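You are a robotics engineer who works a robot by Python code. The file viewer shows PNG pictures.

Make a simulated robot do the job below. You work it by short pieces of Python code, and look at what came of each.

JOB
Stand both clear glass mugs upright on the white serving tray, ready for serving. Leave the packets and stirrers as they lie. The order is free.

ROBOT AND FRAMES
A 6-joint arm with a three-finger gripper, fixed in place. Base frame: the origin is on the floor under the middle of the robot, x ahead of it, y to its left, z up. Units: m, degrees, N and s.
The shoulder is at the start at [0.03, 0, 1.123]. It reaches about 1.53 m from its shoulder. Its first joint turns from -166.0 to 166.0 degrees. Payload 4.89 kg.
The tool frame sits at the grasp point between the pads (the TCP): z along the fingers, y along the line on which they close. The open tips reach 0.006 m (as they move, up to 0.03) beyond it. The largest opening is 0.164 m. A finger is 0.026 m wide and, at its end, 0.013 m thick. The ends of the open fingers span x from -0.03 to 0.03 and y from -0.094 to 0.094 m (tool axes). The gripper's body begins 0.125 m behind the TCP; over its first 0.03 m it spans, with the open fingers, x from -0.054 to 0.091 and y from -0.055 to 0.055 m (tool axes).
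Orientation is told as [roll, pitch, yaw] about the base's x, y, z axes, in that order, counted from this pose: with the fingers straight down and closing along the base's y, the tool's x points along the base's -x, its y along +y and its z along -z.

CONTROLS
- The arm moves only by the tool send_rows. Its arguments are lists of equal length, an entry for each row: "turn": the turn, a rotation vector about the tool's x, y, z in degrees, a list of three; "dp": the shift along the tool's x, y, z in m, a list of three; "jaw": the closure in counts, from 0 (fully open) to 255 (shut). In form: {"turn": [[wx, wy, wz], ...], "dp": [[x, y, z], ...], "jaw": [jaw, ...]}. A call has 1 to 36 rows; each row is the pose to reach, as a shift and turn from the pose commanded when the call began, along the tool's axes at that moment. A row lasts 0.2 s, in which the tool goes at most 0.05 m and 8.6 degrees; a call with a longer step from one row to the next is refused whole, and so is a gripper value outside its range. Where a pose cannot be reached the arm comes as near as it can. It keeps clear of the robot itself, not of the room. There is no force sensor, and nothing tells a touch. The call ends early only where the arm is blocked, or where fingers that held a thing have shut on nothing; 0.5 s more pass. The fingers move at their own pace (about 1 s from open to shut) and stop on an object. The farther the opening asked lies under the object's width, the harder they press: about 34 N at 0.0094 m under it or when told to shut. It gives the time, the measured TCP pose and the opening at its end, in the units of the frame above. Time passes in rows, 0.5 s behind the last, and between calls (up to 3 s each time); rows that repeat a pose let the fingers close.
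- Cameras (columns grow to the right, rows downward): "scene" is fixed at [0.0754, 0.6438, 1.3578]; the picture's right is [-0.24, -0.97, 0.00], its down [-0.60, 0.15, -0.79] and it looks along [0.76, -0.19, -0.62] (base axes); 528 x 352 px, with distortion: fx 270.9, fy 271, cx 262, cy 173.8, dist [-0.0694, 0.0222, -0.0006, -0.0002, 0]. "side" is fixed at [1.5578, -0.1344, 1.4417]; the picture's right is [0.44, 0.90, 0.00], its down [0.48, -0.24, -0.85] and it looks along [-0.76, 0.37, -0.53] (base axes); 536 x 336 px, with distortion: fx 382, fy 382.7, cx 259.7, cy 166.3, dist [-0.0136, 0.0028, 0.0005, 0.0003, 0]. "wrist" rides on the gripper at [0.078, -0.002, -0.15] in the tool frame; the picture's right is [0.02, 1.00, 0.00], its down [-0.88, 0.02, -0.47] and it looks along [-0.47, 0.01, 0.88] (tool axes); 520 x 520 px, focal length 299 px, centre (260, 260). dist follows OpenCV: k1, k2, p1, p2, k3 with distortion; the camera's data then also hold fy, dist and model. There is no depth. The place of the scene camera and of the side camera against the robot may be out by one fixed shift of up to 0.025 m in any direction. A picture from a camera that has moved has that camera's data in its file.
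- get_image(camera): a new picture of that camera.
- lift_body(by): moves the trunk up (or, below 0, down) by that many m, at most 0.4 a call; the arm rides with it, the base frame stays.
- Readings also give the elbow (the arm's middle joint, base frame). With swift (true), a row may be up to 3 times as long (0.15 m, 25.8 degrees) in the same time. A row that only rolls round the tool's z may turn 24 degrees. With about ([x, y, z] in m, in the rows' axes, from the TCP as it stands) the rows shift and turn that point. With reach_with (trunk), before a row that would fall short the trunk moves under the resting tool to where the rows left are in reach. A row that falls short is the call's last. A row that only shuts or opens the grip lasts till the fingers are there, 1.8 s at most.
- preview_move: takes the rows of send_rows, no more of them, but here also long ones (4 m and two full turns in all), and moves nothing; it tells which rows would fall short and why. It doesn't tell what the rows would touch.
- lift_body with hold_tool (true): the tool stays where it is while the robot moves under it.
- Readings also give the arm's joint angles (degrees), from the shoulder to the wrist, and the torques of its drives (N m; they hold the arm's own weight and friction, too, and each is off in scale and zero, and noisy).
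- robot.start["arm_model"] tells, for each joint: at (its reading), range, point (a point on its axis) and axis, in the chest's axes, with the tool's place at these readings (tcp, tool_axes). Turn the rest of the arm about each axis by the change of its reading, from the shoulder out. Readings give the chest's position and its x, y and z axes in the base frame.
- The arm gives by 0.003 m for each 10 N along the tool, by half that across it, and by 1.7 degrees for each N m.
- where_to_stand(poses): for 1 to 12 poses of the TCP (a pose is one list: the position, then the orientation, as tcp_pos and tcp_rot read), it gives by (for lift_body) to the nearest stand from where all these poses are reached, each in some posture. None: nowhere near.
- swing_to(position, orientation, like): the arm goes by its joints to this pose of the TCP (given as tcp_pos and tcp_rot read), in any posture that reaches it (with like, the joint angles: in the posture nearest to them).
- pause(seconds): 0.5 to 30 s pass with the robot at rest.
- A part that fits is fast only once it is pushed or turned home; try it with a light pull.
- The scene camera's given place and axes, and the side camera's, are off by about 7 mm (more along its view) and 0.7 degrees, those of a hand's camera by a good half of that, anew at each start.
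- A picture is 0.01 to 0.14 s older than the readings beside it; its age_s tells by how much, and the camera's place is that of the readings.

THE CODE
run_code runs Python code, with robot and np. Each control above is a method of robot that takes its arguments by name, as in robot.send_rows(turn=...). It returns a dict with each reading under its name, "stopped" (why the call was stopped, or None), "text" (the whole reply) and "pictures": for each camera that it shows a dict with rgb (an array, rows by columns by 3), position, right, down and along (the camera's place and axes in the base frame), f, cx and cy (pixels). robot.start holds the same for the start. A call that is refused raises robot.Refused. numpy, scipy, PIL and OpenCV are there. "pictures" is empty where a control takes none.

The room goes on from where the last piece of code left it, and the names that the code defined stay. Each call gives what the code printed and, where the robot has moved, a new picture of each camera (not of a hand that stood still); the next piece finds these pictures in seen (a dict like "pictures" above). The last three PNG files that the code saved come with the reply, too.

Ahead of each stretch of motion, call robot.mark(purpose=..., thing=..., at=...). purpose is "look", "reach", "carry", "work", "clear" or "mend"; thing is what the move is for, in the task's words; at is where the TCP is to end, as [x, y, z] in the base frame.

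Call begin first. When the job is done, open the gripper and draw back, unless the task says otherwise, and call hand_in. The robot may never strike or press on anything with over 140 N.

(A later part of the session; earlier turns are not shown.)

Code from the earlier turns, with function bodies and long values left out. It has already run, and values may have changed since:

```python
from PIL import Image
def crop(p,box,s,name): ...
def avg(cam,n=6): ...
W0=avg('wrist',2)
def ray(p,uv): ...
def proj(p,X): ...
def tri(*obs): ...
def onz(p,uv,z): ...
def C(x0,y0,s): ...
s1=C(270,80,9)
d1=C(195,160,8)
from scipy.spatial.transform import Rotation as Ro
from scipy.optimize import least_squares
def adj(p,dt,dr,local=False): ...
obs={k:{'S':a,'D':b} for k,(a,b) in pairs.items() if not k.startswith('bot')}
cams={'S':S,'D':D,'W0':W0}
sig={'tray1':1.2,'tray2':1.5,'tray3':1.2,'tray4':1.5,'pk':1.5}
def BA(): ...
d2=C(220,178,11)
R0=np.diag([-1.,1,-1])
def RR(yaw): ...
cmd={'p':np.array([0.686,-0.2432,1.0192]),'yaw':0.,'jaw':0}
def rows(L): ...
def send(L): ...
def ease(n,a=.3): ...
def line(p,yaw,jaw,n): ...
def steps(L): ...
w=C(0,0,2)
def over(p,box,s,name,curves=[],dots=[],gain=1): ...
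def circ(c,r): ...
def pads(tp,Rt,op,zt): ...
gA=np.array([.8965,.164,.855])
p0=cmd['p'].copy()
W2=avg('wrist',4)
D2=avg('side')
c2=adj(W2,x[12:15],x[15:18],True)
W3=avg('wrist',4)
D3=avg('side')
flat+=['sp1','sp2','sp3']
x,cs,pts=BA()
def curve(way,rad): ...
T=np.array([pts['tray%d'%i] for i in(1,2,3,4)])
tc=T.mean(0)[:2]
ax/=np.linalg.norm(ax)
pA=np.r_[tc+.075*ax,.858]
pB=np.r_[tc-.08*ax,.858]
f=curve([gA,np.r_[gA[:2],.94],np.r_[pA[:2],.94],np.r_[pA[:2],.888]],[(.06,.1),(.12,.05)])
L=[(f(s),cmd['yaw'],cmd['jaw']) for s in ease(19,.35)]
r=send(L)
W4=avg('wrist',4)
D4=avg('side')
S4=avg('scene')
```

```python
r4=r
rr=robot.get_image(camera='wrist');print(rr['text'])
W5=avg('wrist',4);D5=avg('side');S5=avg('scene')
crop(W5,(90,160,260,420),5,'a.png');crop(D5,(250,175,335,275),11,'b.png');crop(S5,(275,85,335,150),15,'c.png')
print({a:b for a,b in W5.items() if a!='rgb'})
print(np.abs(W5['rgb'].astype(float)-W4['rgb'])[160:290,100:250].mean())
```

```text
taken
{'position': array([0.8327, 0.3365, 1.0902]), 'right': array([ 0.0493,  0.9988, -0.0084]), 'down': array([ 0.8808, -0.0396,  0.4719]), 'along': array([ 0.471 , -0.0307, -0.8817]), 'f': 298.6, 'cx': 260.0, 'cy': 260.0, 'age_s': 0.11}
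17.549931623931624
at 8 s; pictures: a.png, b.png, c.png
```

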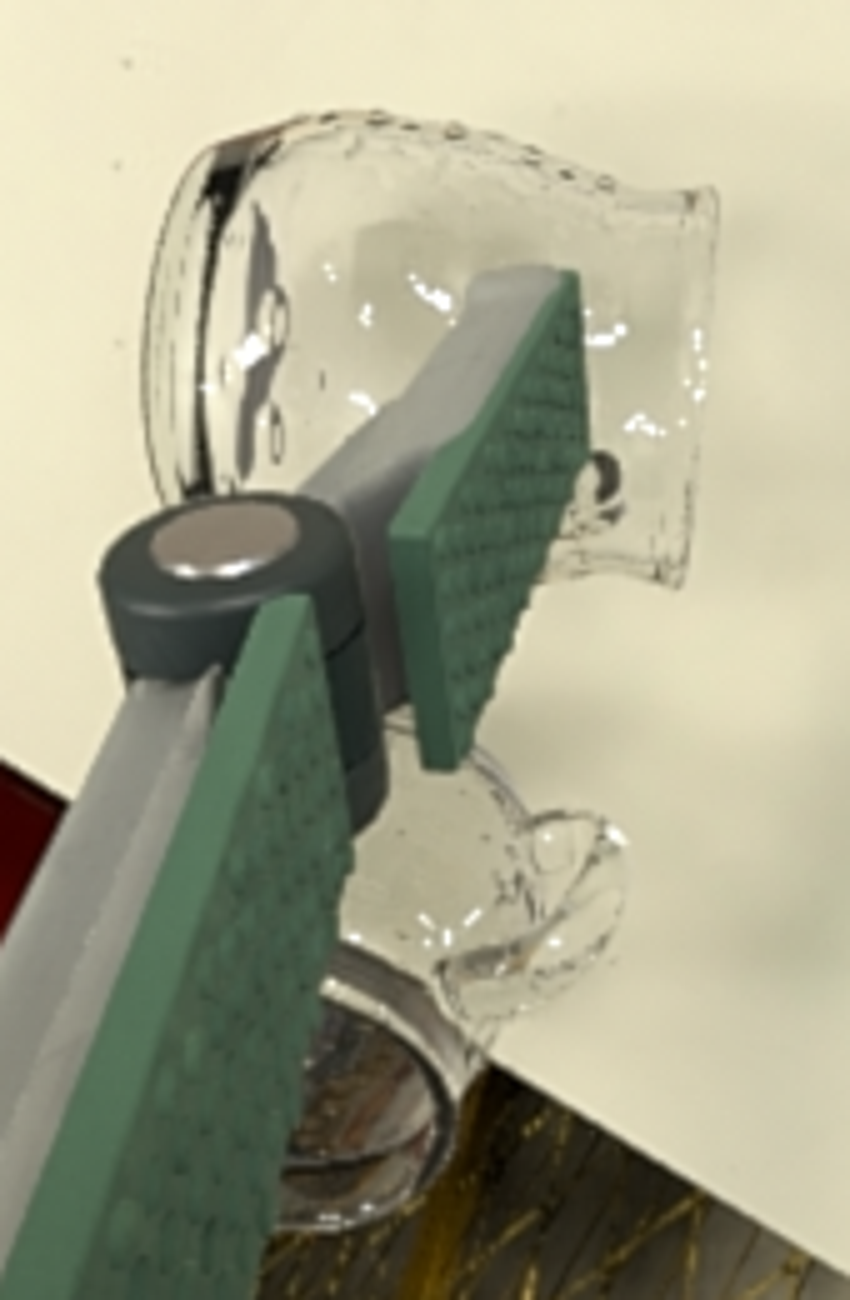

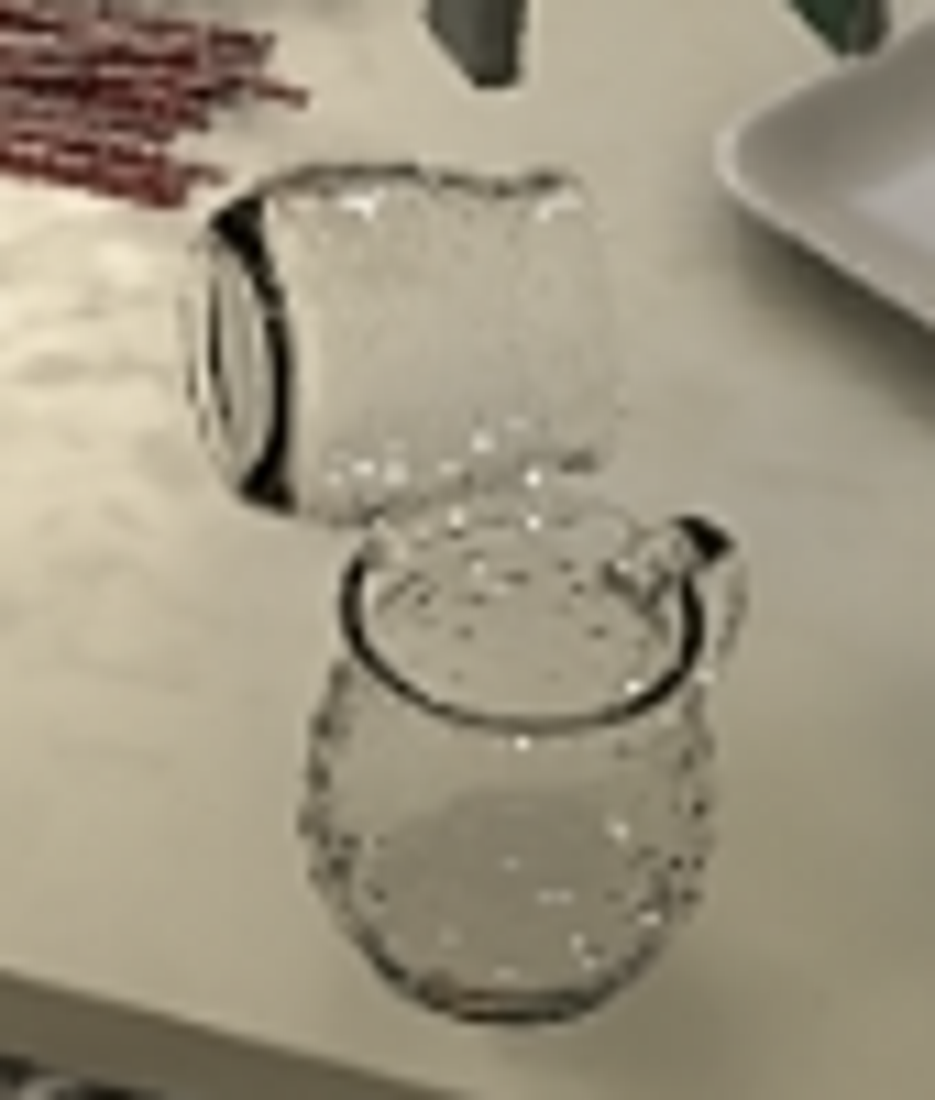

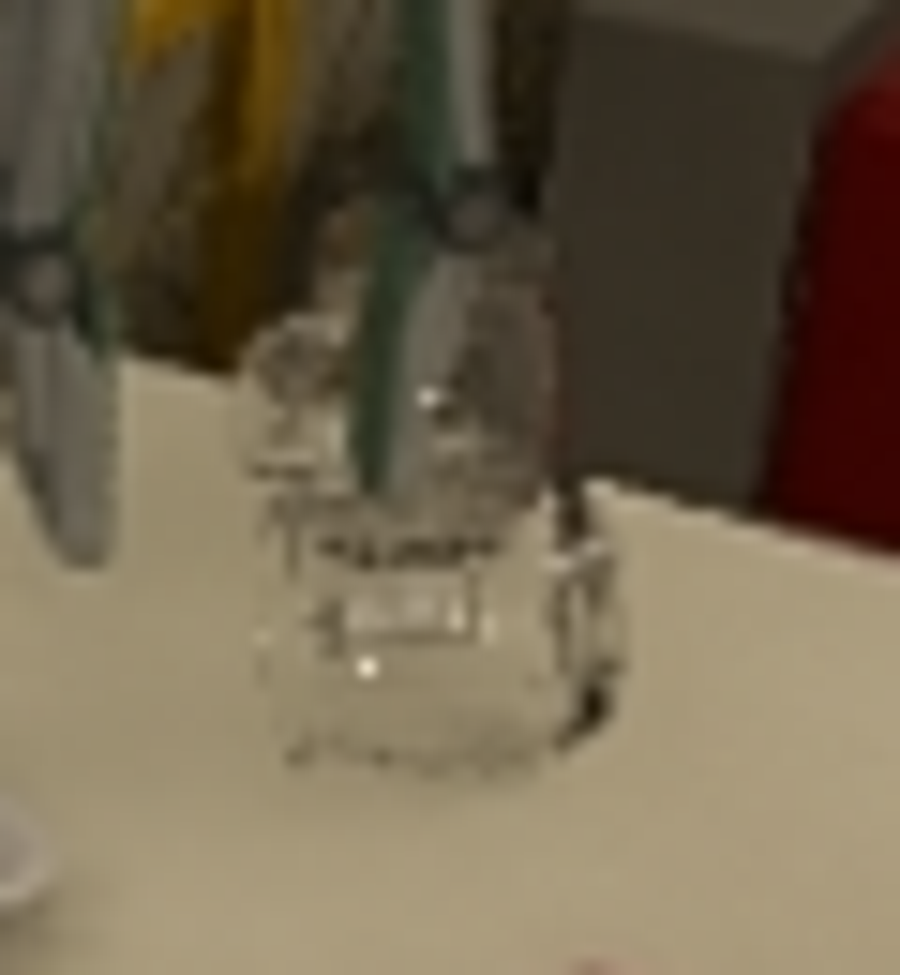

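```python
from scipy.interpolate import PchipInterpolator, CubicSpline
cams['W5']=W5
obs['sp3']['W5']=w(146,251);obs['sp2']['W5']=w(299,244);obs['stir']['W5']=w(452,97);obs['stir2']['W5']=w(380,152)
x,cs,pts=BA()
a5=C(90,160,5);b5=C(250,175,11);a1=C(270,290,8);aA=C(215,150,8)
sil=[('W5','L',[a5(*q) for q in [(215,143),(250,130),(290,118),(330,110),(380,112),(420,120),(460,127),(500,138),(540,153),(575,170),(610,182),(650,187),(690,187),(712,185),(718,200),(712,300),(703,400),(695,480),(690,560),(680,588),(650,580),(600,572),(550,582),(195,165),(165,220),(148,290),(142,370),(147,450),(163,500)]]),
('D','L',[b5(*q) for q in [(215,215),(260,190),(310,168),(360,163),(410,165),(460,175),(510,177),(560,172),(250,495),(290,515),(340,527),(390,517),(440,500),(520,478),(595,470),(180,290),(190,390)]]),
('D','B',[d2(*q) for q in [(670,625),(645,680),(635,750),(632,800),(645,860),(680,905),(720,955),(780,985),(840,997),(900,988),(960,950),(1010,890),(1040,820),(1045,760),(1040,700),(1025,650),(668,575),(850,458)]]),
('W1','B',[a1(*q) for q in [(80,400),(85,320),(110,245),(160,180),(220,125),(280,100),(340,95),(420,115),(500,160),(560,215),(600,280),(632,360),(640,440),(95,500),(130,590),(148,670),(200,780),(400,852),(600,780),(685,640)]]),
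('W2','B',[w(*q) for q in [(565,830),(572,790),(590,760),(620,738),(660,731),(700,742),(735,770),(757,805),(770,850),(775,900),(575,880),(592,930)]]),
('W1','A',[aA(*q) for q in [(90,480),(110,340),(180,215),(300,125),(450,92),(600,135),(720,250),(785,400),(802,600),(740,780),(600,890),(300,895),(170,790),(100,600)]]),
('W2','A',[w(*q) for q in [(374,490),(395,420),(440,368),(520,340),(600,366),(645,415),(668,480),(685,570),(660,650),(580,702),(460,702),(385,645),(358,570)]]),
('D','A',[d2(*q) for q in [(108,190),(95,280),(86,360),(105,450),(160,525),(260,565),(370,520),(440,430),(452,350),(438,260),(430,190),(270,88)]])]
hk=np.array([0,.05,.13,.25,.4,.55,.7,.85,1.])
def prof(rk,H,n=40):
    u=np.linspace(0,1,n);return np.c_[CubicSpline(hk,rk)(u),u*H]
def sd(Q,pr):
    poly=np.vstack([[-.01,0],pr,[-.01,pr[-1,1]]]);a=poly[:-1];d=poly[1:]-a
    q=Q[...,None,:]-a;t=np.clip((q*d).sum(-1)/(d*d).sum(-1),0,1)
    dist=np.linalg.norm(q-t[...,None]*d,axis=-1).min(-1)
    ins=(Q[...,1]>0)&(Q[...,1]<pr[-1,1])&(Q[...,0]<np.interp(Q[...,1],pr[:,1],pr[:,0]))
    return np.where(ins,-dist,dist)
def silres(cam,uvs,b,a,pr):
    o=cam['position'];V=np.array([ray(cam,u)[1] for u in uvs]);c=b+a*.044
    t=(V@(c-o))[:,None]+np.linspace(-.07,.07,141);X=o+V[:,None]*t[...,None]-b
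    h=X@a;rr=np.linalg.norm(X-h[...,None]*a,axis=-1)
    return sd(np.stack([rr,h],-1),pr).min(1)
def axv(az,el):return np.array([np.cos(az)*np.cos(el),np.sin(az)*np.cos(el),np.sin(el)])
Z=np.array([0,0,1.])
def unp(p):return prof(p[:9],p[9]),{'A':(np.r_[p[11:13],p[10]],Z),'B':(np.r_[p[13:15],p[10]],Z),'L':(p[15:18],axv(p[18],p[19]))}
def res(p):
    pr,po=unp(p)
    return np.concatenate([silres(cs[c],u,*po[k],pr)*(1 if c[0]=='W' else .5) for c,k,u in sil]+[.1*(p[:9]-p0[:9])])
p0=np.r_[.027,.032,.037,.040,.0405,.039,.036,.034,.036,.088,.809,.895,.165,1.061,.215,.92,.195,.85,1.57,0]
s=least_squares(res,p0,x_scale=np.r_[[.001]*18,.02,.02],diff_step=1e-4,max_nfev=25);pm=s.x
print(pm[:9],pm[9:],np.degrees(pm[18:]),np.sqrt(np.mean(s.fun**2)))
pr,po=unp(pm);print(pr[::2])
```

```text
cost 56.27756004986997 table z 0.813135405819646 0.002972485661056148
[[-0.0082  0.0027 -0.0031]
 [-0.0042  0.0147  0.008 ]
 [ 0.0084  0.0014  0.0046]
 [-0.0143 -0.0005 -0.0025]
 [ 0.0003  0.0002  0.0003]
 [-0.0035  0.006   0.0081]
 [ 0.0007  0.0121  0.0043]]
c_nearRobotMug [ 0.8274 -0.0719  0.8117] [0.003  0.0031 0.003 ]
c_near [0.2658 0.5064 0.8132] [0.0047 0.0042 0.003 ]
c_far [0.8455 1.0712 0.8132] [0.0053 0.0054 0.003 ]
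tray1 [0.876  0.3857 0.8301] [0.0054 0.0046 0.0045]
tray2 [0.7884 0.7407 0.8289] [0.0065 0.0056 0.0052]
tray3 [1.0352 0.8027 0.8231] [0.0055 0.0057 0.0048]
tray4 [1.1213 0.4472 0.8304] [0.0057 0.0058 0.0058]
rimA [0.8951 0.1668 0.898 ] [0.003  0.0029 0.0032]
rimB [1.0604 0.2174 0.8998] [0.0033 0.003  0.0032]
pk [0.5762 0.2487 0.8245] [0.0062 0.0052 0.0051]
stir [0.7997 0.3138 0.8248] [0.003  0.003  0.0032]
hA [0.9479 0.1629 0.8846] [0.004  0.0034 0.0049]
hB [1.0437 0.2701 0.8837] [0.0044 0.0037 0.0044]
sp1 [0.8346 0.0901 0.8133] [0.0029 0.003  0.003 ]
sp2 [0.8453 0.2444 0.814 ] [0.0029 0.003  0.003 ]
sp3 [0.8445 0.1778 0.8133] [0.0029 0.0029 0.003 ]
stir2 [0.8147 0.2837 0.8198] [0.003  0.003  0.0031]
[ 0.0002  0.0278  0.0101  0.0306  0.0405  0.0403  0.029  -0.0053  0.0559] [0.084  0.8086 0.8968 0.1669 1.0598 0.2175 0.9361 0.2151 0.8465 1.7916
 0.1835] [102.6507  10.5131] 0.0008916105960338895
[[ 0.0002  0.    ]
 [ 0.0278  0.0043]
 [ 0.0171  0.0086]
 [ 0.0089  0.0129]
 [ 0.0184  0.0172]
 [ 0.032   0.0215]
 [ 0.039   0.0258]
 [ 0.0408  0.0301]
 [ 0.0404  0.0345]
 [ 0.0403  0.0388]
 [ 0.0404  0.0431]
 [ 0.0403  0.0474]
 [ 0.039   0.0517]
 [ 0.0346  0.056 ]
 [ 0.0249  0.0603]
 [ 0.011   0.0646]
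 [-0.0013  0.0689]
 [-0.006   0.0732]
 [ 0.0031  0.0775]
 [ 0.032   0.0818]]
at 8 s; pictures: none, as the robot has not moved
```

```python
def BA(verbose=True):
    ks=list(obs);ws=[n for n in cams if n[0]=='W'];N=22+6*len(ws)
    def mk(x):
        o={}
        for n,c in cams.items():
            if n[0]=='S':o[n]=adj(c,x[0:3]+x[18:21],x[3:6])
            elif n[0]=='D':o[n]=adj(c,x[6:9]+x[18:21],x[9:12])
            else:
                e=x[22+6*ws.index(n):28+6*ws.index(n)];o[n]=adj(c,x[12:15]+e[:3],x[15:18]+e[3:],True)
        return o
    def res(x):
        cs=mk(x);r=[x[0:3]/.007,x[3:6]/.01,x[6:9]/.007,x[9:12]/.01,x[12:15]/.003,x[15:18]/.006,x[18:21]/.012,x[22:N]/np.tile([.001]*3+[.003]*3,len(ws))]
        for i,k in enumerate(ks):
            X=x[N+3*i:N+3+3*i]
            for n,uv in obs[k].items(): r.append((proj(cs[n],X)[0]-uv)/sig.get(k,.6))
            if k in flat:r.append([(X[2]-x[21])/.0005])
        return np.concatenate(r)
    x0=np.r_[np.zeros(21),.81,np.zeros(N-22),np.concatenate([tri(*[(cams[n],uv) for n,uv in obs[k].items()])[0] for k in ks])]
    s=least_squares(res,x0,x_scale=.01);x=s.x
    print('cost',s.cost,'table z',x[21])
    pts={k:x[N+3*i:N+3+3*i] for i,k in enumerate(ks)}
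    if verbose:
        print(x[:21].reshape(-1,3));print(x[22:N].reshape(-1,6))
        for k in ks:print(k,pts[k])
    return x,mk(x),pts
x,cs,pts=BA()
def prof2(q,H):
    rb,rm,hm,rn,hn,rt=q
    h=np.linspace(0,H,40)
    r=np.where(h<hm,rm-(rm-rb)*((hm-h)/hm)**2,np.where(h<hn,rn+(rm-rn)*(.5+.5*np.cos(np.pi*np.clip((h-hm)/(hn-hm),0,1)**1.2)),rn+(rt-rn)*((h-hn)/(H-hn))**2))
    return np.c_[r,h]
def unp(p):return prof2(p[:6],p[6]),{'A':(np.r_[p[8:10],p[7]],Z),'B':(np.r_[p[10:12],p[7]],Z),'L':(p[12:15],axv(p[15],p[16]))}
def res(p):
    pr,po=unp(p)
    return np.concatenate([silres(cs[c],u,*po[k],pr)*(1 if c[0]=='W' else .5) for c,k,u in sil]+[.05*(p[:6]-p0[:6]),[p[7]-x[21]]])
p0=np.r_[.027,.0405,.033,.034,.077,.036,.088,.81,.895,.165,1.061,.215,.93,.215,.85,1.7,0]
s=least_squares(res,p0,x_scale=np.r_[[.001]*15,.02,.02],max_nfev=20);pm=s.x
print(pm,np.degrees(pm[15:]),np.sqrt(np.mean(s.fun**2)))
pr,po=unp(pm)
def mugc(b,a,pr,k=4):
    u=np.cross(a,[1,0,0.]);u/=np.linalg.norm(u);v=np.cross(a,u);t=np.linspace(0,2*np.pi,50)[:,None]
    return [b+a*h+r*(np.cos(t)*u+np.sin(t)*v) for r,h in list(pr[::k])+[pr[-1]]]
cv=mugc(*po['L'],pr,6)+mugc(*po['B'],pr,6)
over(cs['W5'],(90,160,260,420),5,'a.png',cv);over(dict(cs['D'],rgb=D5['rgb']),(250,175,335,275),11,'b.png',cv);over(dict(cs['S'],rgb=S5['rgb']),(275,85,335,150),15,'c.png',cv)
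```

```text
cost 16.905145819172407 table z 0.8135203304397247
[[-0.0064  0.0038 -0.0031]
 [-0.0057  0.0173  0.0088]
 [ 0.0069 -0.0003  0.0049]
 [-0.0154  0.0006 -0.0011]
 [-0.001   0.0002  0.0005]
 [-0.0071  0.0025  0.0055]
 [ 0.0014  0.0103  0.0051]]
[[ 0.0007  0.0013 -0.0004 -0.0048  0.0032  0.0017]
 [-0.0003 -0.0006 -0.0006  0.0028 -0.0019 -0.0002]
 [-0.0007 -0.0005  0.0011 -0.0001 -0.0007 -0.0006]
 [ 0.0002 -0.0001 -0.0001  0.0004 -0.0001  0.0005]]
c_nearRobotMug [ 0.8276 -0.0748  0.8133]
c_near [0.267  0.5046 0.8136]
c_far [0.8474 1.0675 0.8136]
tray1 [0.8763 0.3828 0.83  ]
tray2 [0.7897 0.7377 0.8287]
tray3 [1.0365 0.7992 0.8228]
tray4 [1.1216 0.444  0.8302]
rimA [0.8946 0.1642 0.898 ]
rimB [1.06   0.2145 0.8995]
pk [0.5768 0.2462 0.8246]
stir [0.7998 0.3113 0.8228]
hA [0.9474 0.1599 0.8845]
hB [1.0432 0.2671 0.8832]
sp1 [0.8349 0.0873 0.8136]
sp2 [0.8456 0.2411 0.8138]
sp3 [0.8449 0.1748 0.8134]
stir2 [0.815  0.2808 0.8175]
[ 0.0292  0.0405  0.0302  0.0331  0.0749  0.035   0.084   0.8152  0.8947
  0.1642  1.0596  0.2145  0.922   0.2205  0.8588  1.3744 -0.0832] [78.7468 -4.768 ] 0.0004852557673870272
at 8 s; pictures: a.png, b.png, c.png
```

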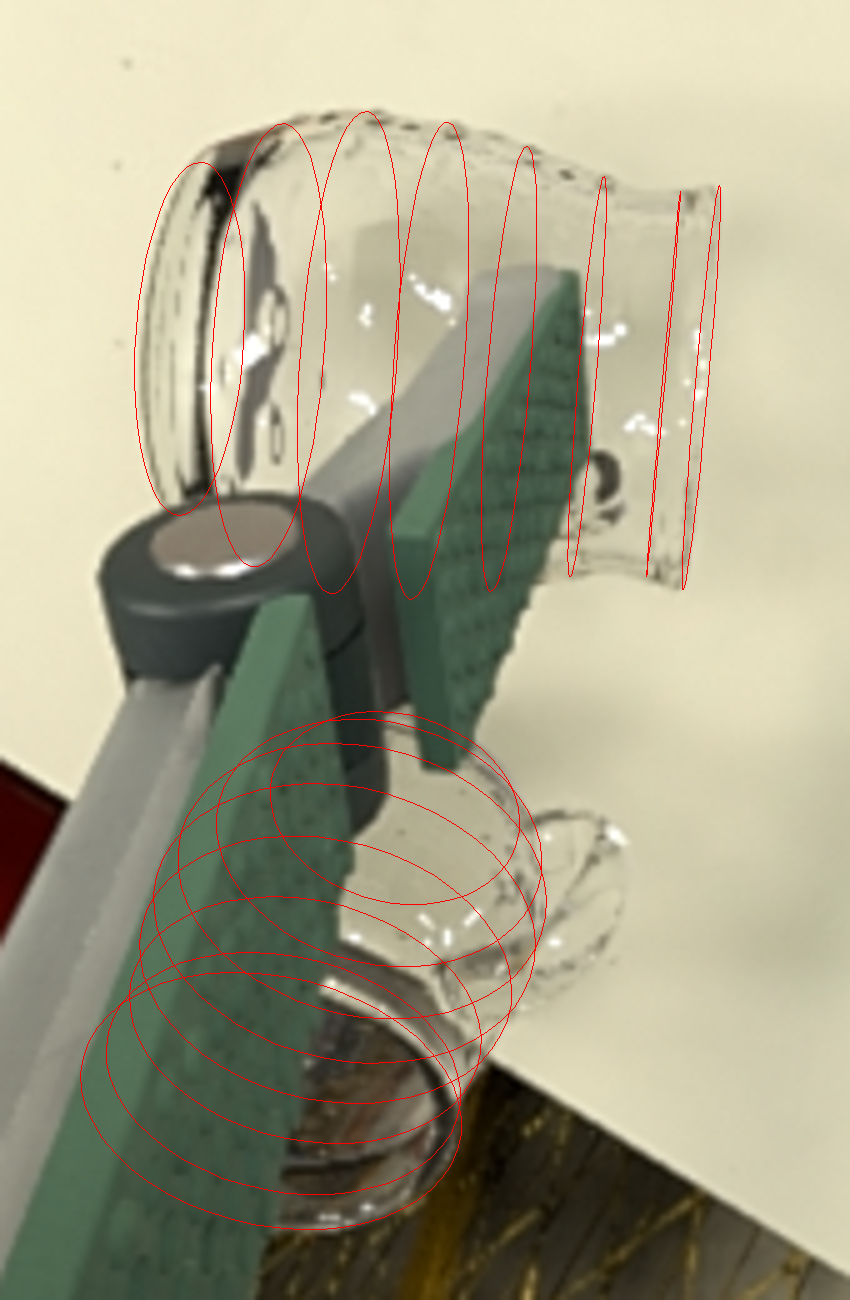

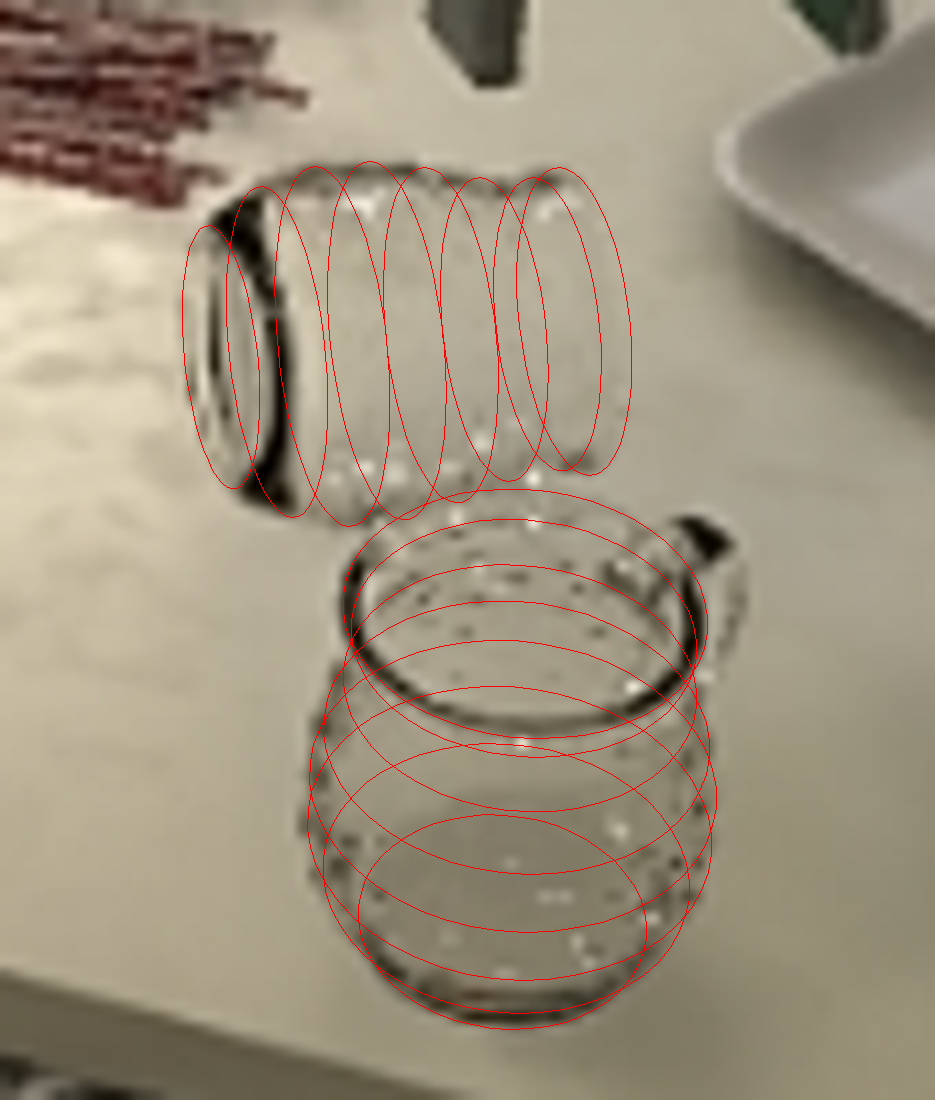

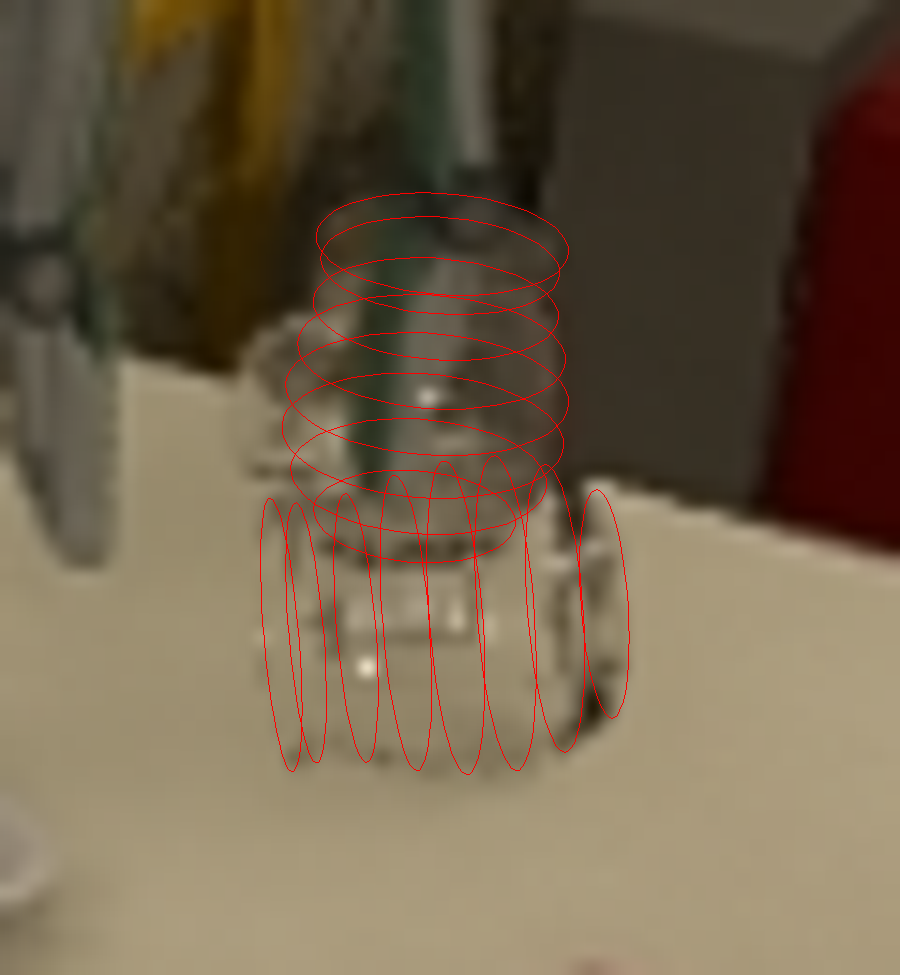

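```python
from scipy.spatial.transform import Slerp
def RE(e):return Ro.from_euler('xyz',e,degrees=True).as_matrix()@R0
def ER(R):return Ro.from_matrix(R@R0).as_euler('xyz',degrees=True)
cmd={'p':np.array(r4['tcp_pos']),'R':RE([-.8,.2,-4.2]),'jaw':148}
def rows(L):
    R=cmd['R']
    return dict(turn=[np.degrees(Ro.from_matrix(R.T@Q).as_rotvec()).tolist() for p,Q,j in L],dp=[(R.T@(np.array(p)-cmd['p'])).tolist() for p,Q,j in L],jaw=[int(round(j)) for p,Q,j in L])
def send(L):
    r=robot.send_rows(**rows(L));print(r['text'])
    if not r['stopped']:cmd.update(p=np.array(L[-1][0],float),R=L[-1][1],jaw=L[-1][2])
    else:cmd.update(p=np.array(r['tcp_pos']),R=RE(r['tcp_rot']))
    return r
def sl(A,B,s):return A@Ro.from_rotvec(Ro.from_matrix(A.T@B).as_rotvec()*s).as_matrix()
def angs(L):
    Q=[cmd['R']]+[l[1] for l in L];return np.array([np.degrees(Ro.from_matrix(a.T@b).magnitude()) for a,b in zip(Q,Q[1:])])
def sm(t):t=np.clip(t,0,1);return t*t*(3-2*t)
gB=np.array([1.060,.2145,.852])
f=curve([cmd['p'],np.r_[gB[:2],.975],gB],[(.06,.04)])
n=14;L=[(f(s),sl(cmd['R'],RR(-55),sm((i+1)/10)),148+(72-148)*sm((i+1)/6)) for i,s in enumerate(ease(n,.35))]
print(steps(L),angs(L))
for l in L:print(l[0],ER(l[1]).round(0),round(l[2]))
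print(robot.preview_move(**rows(L))['text'])
robot.mark(purpose='reach',thing='standing clear glass mug',at=gB.tolist())
r=send(L)
W6=avg('wrist',4);D6=avg('side')
def wc(W):return adj(W,x[12:15],x[15:18],True)
over(wc(W6),(0,0,520,520),2,'a.png',mugc(*po['L'],pr,40)+mugc(*po['B'],pr,40))
crop(D6,(230,160,360,290),7,'b.png')
```

```text
[0.0045 0.0129 0.0201 0.0251 0.0277 0.028  0.028  0.0278 0.0267 0.0276
 0.0251 0.02   0.0129 0.0044] [1.4226 3.8614 5.6905 6.9098 7.5195 7.5195 6.9098 5.6905 3.8614 1.4226
 0.     0.     0.     0.    ]
[0.9145 0.3271 0.9411] [-1.  0. -6.] 142
[0.9245 0.3193 0.9435] [-1.  0. -9.] 128
[0.9401 0.3072 0.9471] [ -1.   0. -15.] 110
[0.9597 0.2921 0.9516] [ -1.   0. -22.] 92
[0.9812 0.2755 0.9567] [ -0.   0. -30.] 78
[1.003  0.2586 0.9617] [ -0.  -0. -37.] 72
[1.0249 0.2417 0.9661] [ -0.  -0. -44.] 72
[1.0467 0.2248 0.9632] [ -0.  -0. -50.] 72
[1.0596 0.2148 0.9421] [ -0.  -0. -54.] 72
[1.06   0.2145 0.9144] [  0.   0. -55.] 72
[1.06   0.2145 0.8893] [  0.   0. -55.] 72
[1.06   0.2145 0.8693] [  0.   0. -55.] 72
[1.06   0.2145 0.8564] [  0.   0. -55.] 72
[1.06   0.2145 0.852 ] [  0.   0. -55.] 72
every row is in reach
t: 11.7
tcp_pos: [1.0589, 0.2161, 0.8523]
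tcp_rot: [0.0, 0.1, -55.1]
opening: 0.1172
joint angles: [-11.8, 56.6, 0.0, 123.3, 0.1, 90.0, 66.8]
joint torques: [-1.58, -69.44, -1.2, -26.84, 0.05, -0.23, -0.24]
elbow: [0.5166, 0.1016, 1.4487]
joints allow a turn about the tool's z of: [100.0, -240.0]
trunk travel left (down, up): [-0.17, 0.22]
chest position: [-0.0003, -0.0, 1.1227]
chest axes: [[1.0, 0.0, 0.0], [0.0, 1.0, 0.0], [0.0, 0.0, 1.0]]
at 12 s; pictures: scene, wrist, side, a.png, b.png
```

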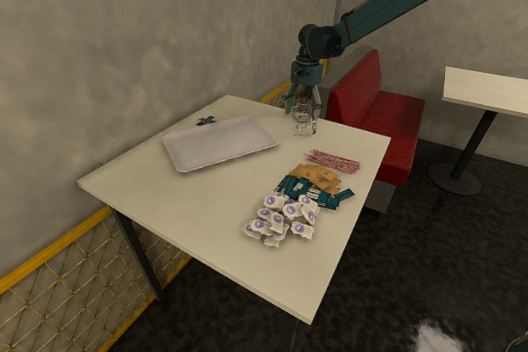

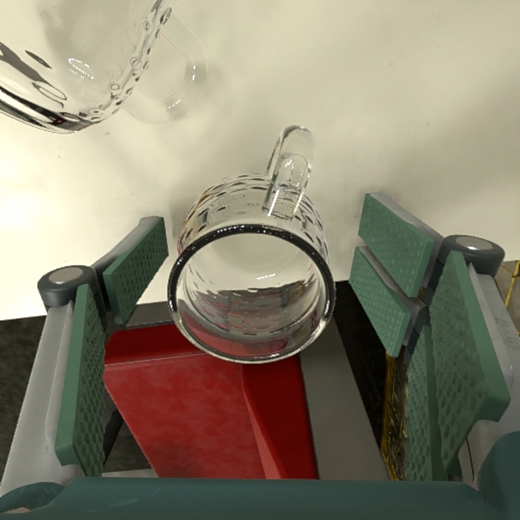

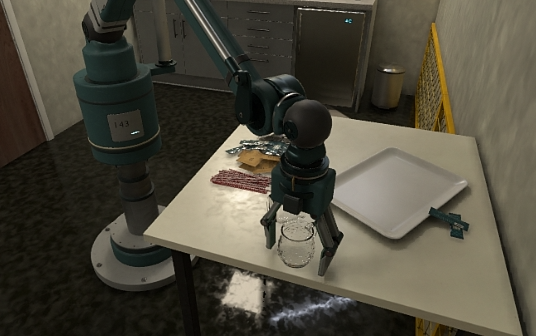

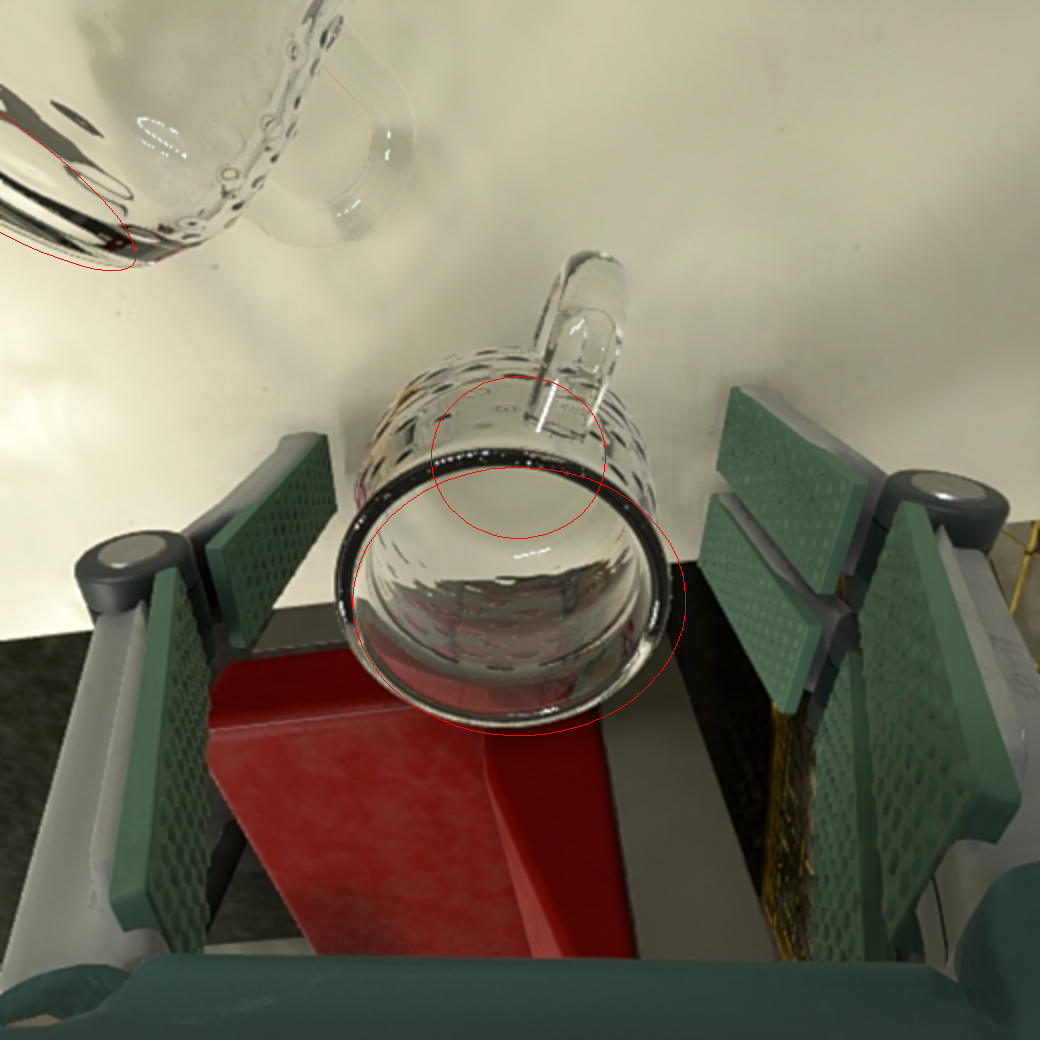

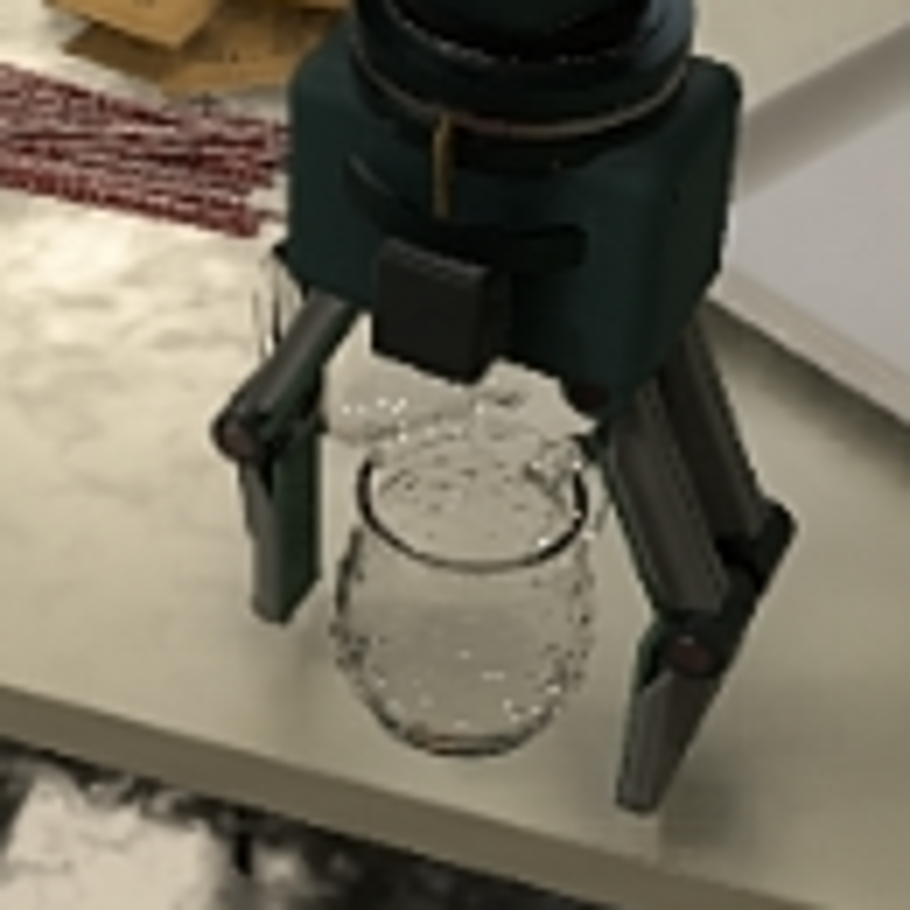

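```python
r6=r
# wrist camera in the tool frame
def camtool(W,r):
    R=RE(r['tcp_rot']);return R.T@(W['position']-np.array(r['tcp_pos'])),R.T@np.array([W['right'],W['down'],W['along']]).T
for W,q in((W0,robot.start),(W4,r4),(W6,r6)):
    a,b=camtool(W,q);print(a,b.T.ravel())
a=np.mean([camtool(W,q)[0] for W,q in((W0,robot.start),(W4,r4),(W6,r6))],0);b=np.mean([camtool(W,q)[1] for W,q in((W0,robot.start),(W4,r4),(W6,r6))],0)
WT0=dict(W6,position=a,right=b[:,0],down=b[:,1],along=b[:,2]);WT=wc(WT0)
def fitpose(cam,uvs,b0,a0,fixa=False):
    u=np.cross(a0,[0,1,.01]);u/=np.linalg.norm(u);v=np.cross(a0,u)
    def g(p):
        a=a0+p[3]*u+p[4]*v;return p[:3],a/np.linalg.norm(a)
    s=least_squares(lambda p:np.r_[silres(cam,uvs,*g(p),pr),p[3:]*(1 if fixa else .001)],np.r_[b0,0,0],x_scale=[.001]*3+[.02]*2,max_nfev=30)
    return (*g(s.x),np.sqrt(np.mean(s.fun**2)))
u6=[w(*q) for q in[(335,585),(350,655),(420,710),(505,727),(600,705),(655,655),(672,590),(654,490),(630,425),(505,347),(430,370),(380,425),(358,490)]]
print(fitpose(WT,u6,np.array([0,0,.04]),-Z,True))
print(fitpose(WT,sil[6][2],np.array([0,0,.04]),-Z,True))
# pad tips
for W,op,uvs in((W6,.1172,[(327,434,-1),(337,508,-1),(731,388,1),(716,467,1),(713,494,1),(699,560,1)]),(W5,.0694,[(411,430,-1),(415,503,-1),(643,380,1),(634,458,1),(631,484,1),(623,549,1)])):
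    for u_,v_,sg in uvs:
        o,v=ray(WT,w(u_,v_));print(o+v*(sg*op/2-o[1])/v[1])
```

```text
[ 0.0786 -0.0014 -0.1495] [ 0.0228  0.9997 -0.0032 -0.881   0.0185 -0.4728 -0.4726  0.0135  0.8812]
[ 0.0797 -0.0014 -0.1495] [ 0.0221  0.9997 -0.0036 -0.8806  0.0178 -0.4735 -0.4734  0.0137  0.8807]
[ 0.0778 -0.0012 -0.1484] [ 0.0235  0.9998 -0.0005 -0.8804  0.0204 -0.4737 -0.4736  0.0116  0.8807]
(array([ 0.0022, -0.0038,  0.0353]), array([-0.,  0., -1.]), np.float64(0.00031940482312365926))
(array([0.0034, 0.0004, 0.0397]), array([-0., -0., -1.]), np.float64(0.00021720415768790392))
[ 0.0133 -0.0586  0.0233]
[-0.0117 -0.0586  0.0227]
[0.0319 0.0586 0.0151]
[0.0079 0.0586 0.015 ]
[-0.0002  0.0586  0.0132]
[-0.0245  0.0586  0.0143]
[ 0.0116 -0.0347  0.0326]
[-0.0133 -0.0347  0.0302]
[0.0325 0.0347 0.0196]
[0.0086 0.0347 0.0193]
[-0.      0.0347  0.0192]
[-0.0239  0.0347  0.0196]
at 12 s; pictures: none, as the robot has not moved
```

```python
gB=cmd['p']+cmd['R']@np.array([0,-.0045,0])
robot.mark(purpose='reach',thing='standing clear glass mug',at=gB.tolist())
r=send([(gB,cmd['R'],100),(gB,cmd['R'],255)])
r7=r;W7=avg('wrist',4);D7=avg('side')
crop(W7,(0,0,520,520),2,'a.png');crop(D7,(230,160,360,290),7,'b.png')
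```

```text
t: 13.1
tcp_pos: [1.0563, 0.2124, 0.8531]
tcp_rot: [0.0, -0.2, -55.1]
opening: 0.078
joint angles: [-11.7, 56.2, 0.0, 123.7, -0.2, 90.0, 66.8]
joint torques: [-0.92, -69.19, -0.82, -24.78, -0.25, -0.21, -0.07]
elbow: [0.5133, 0.0981, 1.4549]
joints allow a turn about the tool's z of: [100.0, -230.0]
trunk travel left (down, up): [-0.17, 0.22]
chest position: [-0.0003, -0.0, 1.1227]
chest axes: [[1.0, 0.0, 0.0], [0.0, 1.0, 0.0], [0.0, 0.0, 1.0]]
at 13 s; pictures: scene, wrist, side, a.png, b.png
```

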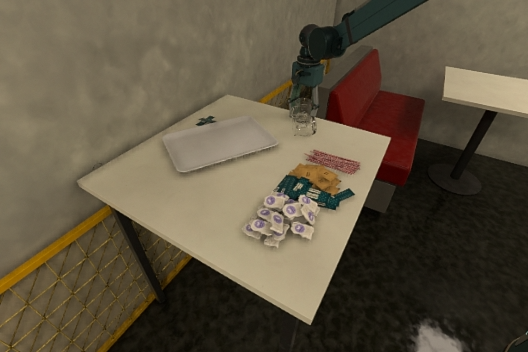

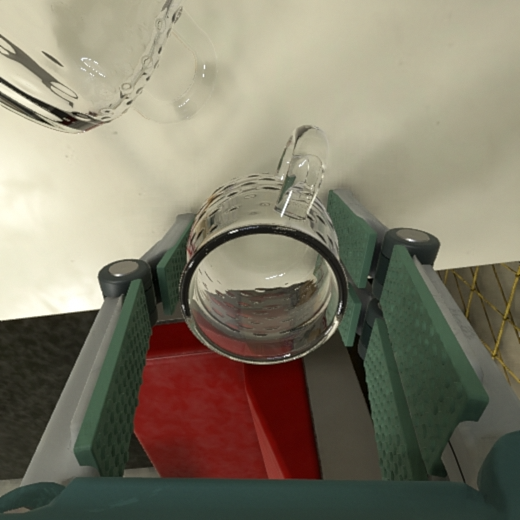

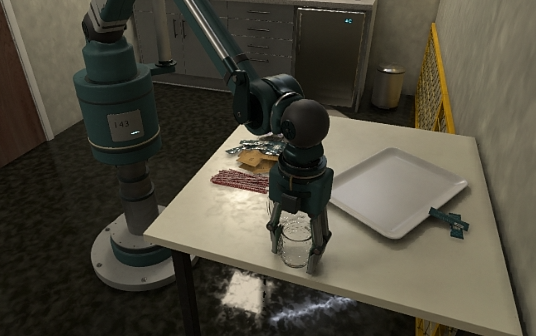

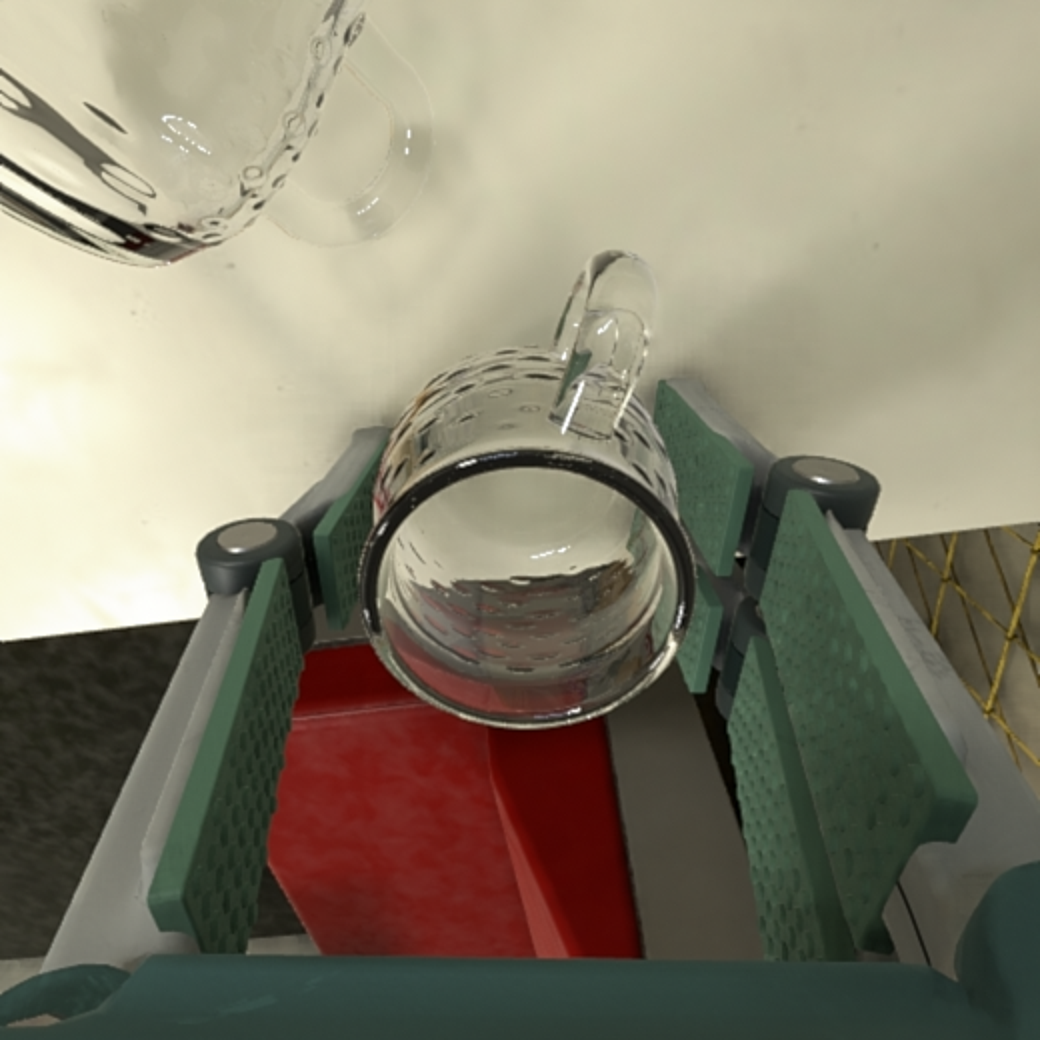

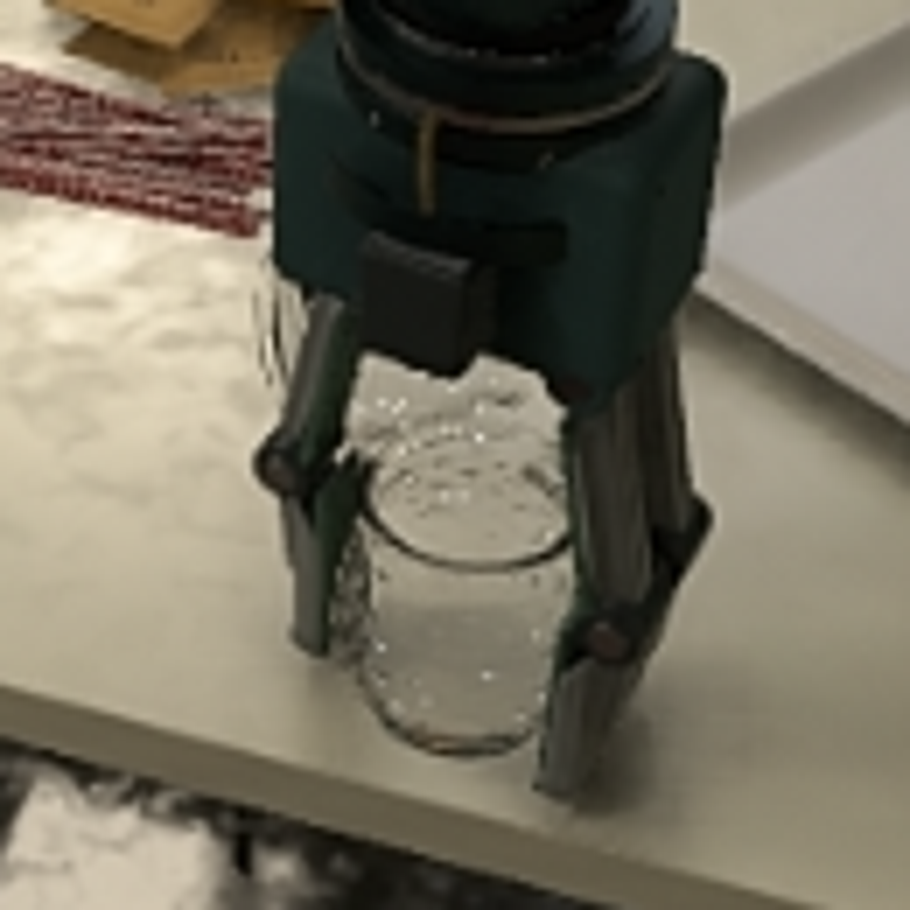

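```python
T=np.array([pts['tray%d'%i] for i in(1,2,3,4)]);tc=T.mean(0)[:2]
pB=np.r_[tc+.075*ax,.855];print(pB)
robot.mark(purpose='carry',thing='standing clear glass mug',at=pB.tolist())
r=send([(gB+Z*.02*s,cmd['R'],255) for s in ease(3,.5)])
r8=r;W8=avg('wrist',4);D8=avg('side')
Image.fromarray(np.hstack([W7['rgb'][110:380,150:380],W8['rgb'][110:380,150:380]])).resize((1380,810),Image.BICUBIC).save('a.png');crop(D8,(230,160,360,290),7,'b.png')
```

```text
[0.9385 0.6638 0.855 ]
t: 14.1
tcp_pos: [1.0553, 0.2125, 0.8746]
tcp_rot: [-0.1, -0.2, -55.1]
opening: 0.078
joint angles: [-11.8, 55.0, 0.0, 122.3, -0.2, 90.0, 66.8]
joint torques: [-0.58, -69.28, -0.63, -26.09, -0.04, -0.11, -0.09]
elbow: [0.5034, 0.0993, 1.4613]
joints allow a turn about the tool's z of: [100.0, -230.0]
trunk travel left (down, up): [-0.17, 0.22]
chest position: [-0.0002, -0.0, 1.1227]
chest axes: [[1.0, 0.0, -0.0001], [0.0, 1.0, -0.0001], [0.0001, 0.0001, 1.0]]
at 14 s; pictures: scene, wrist, side, a.png, b.png
```

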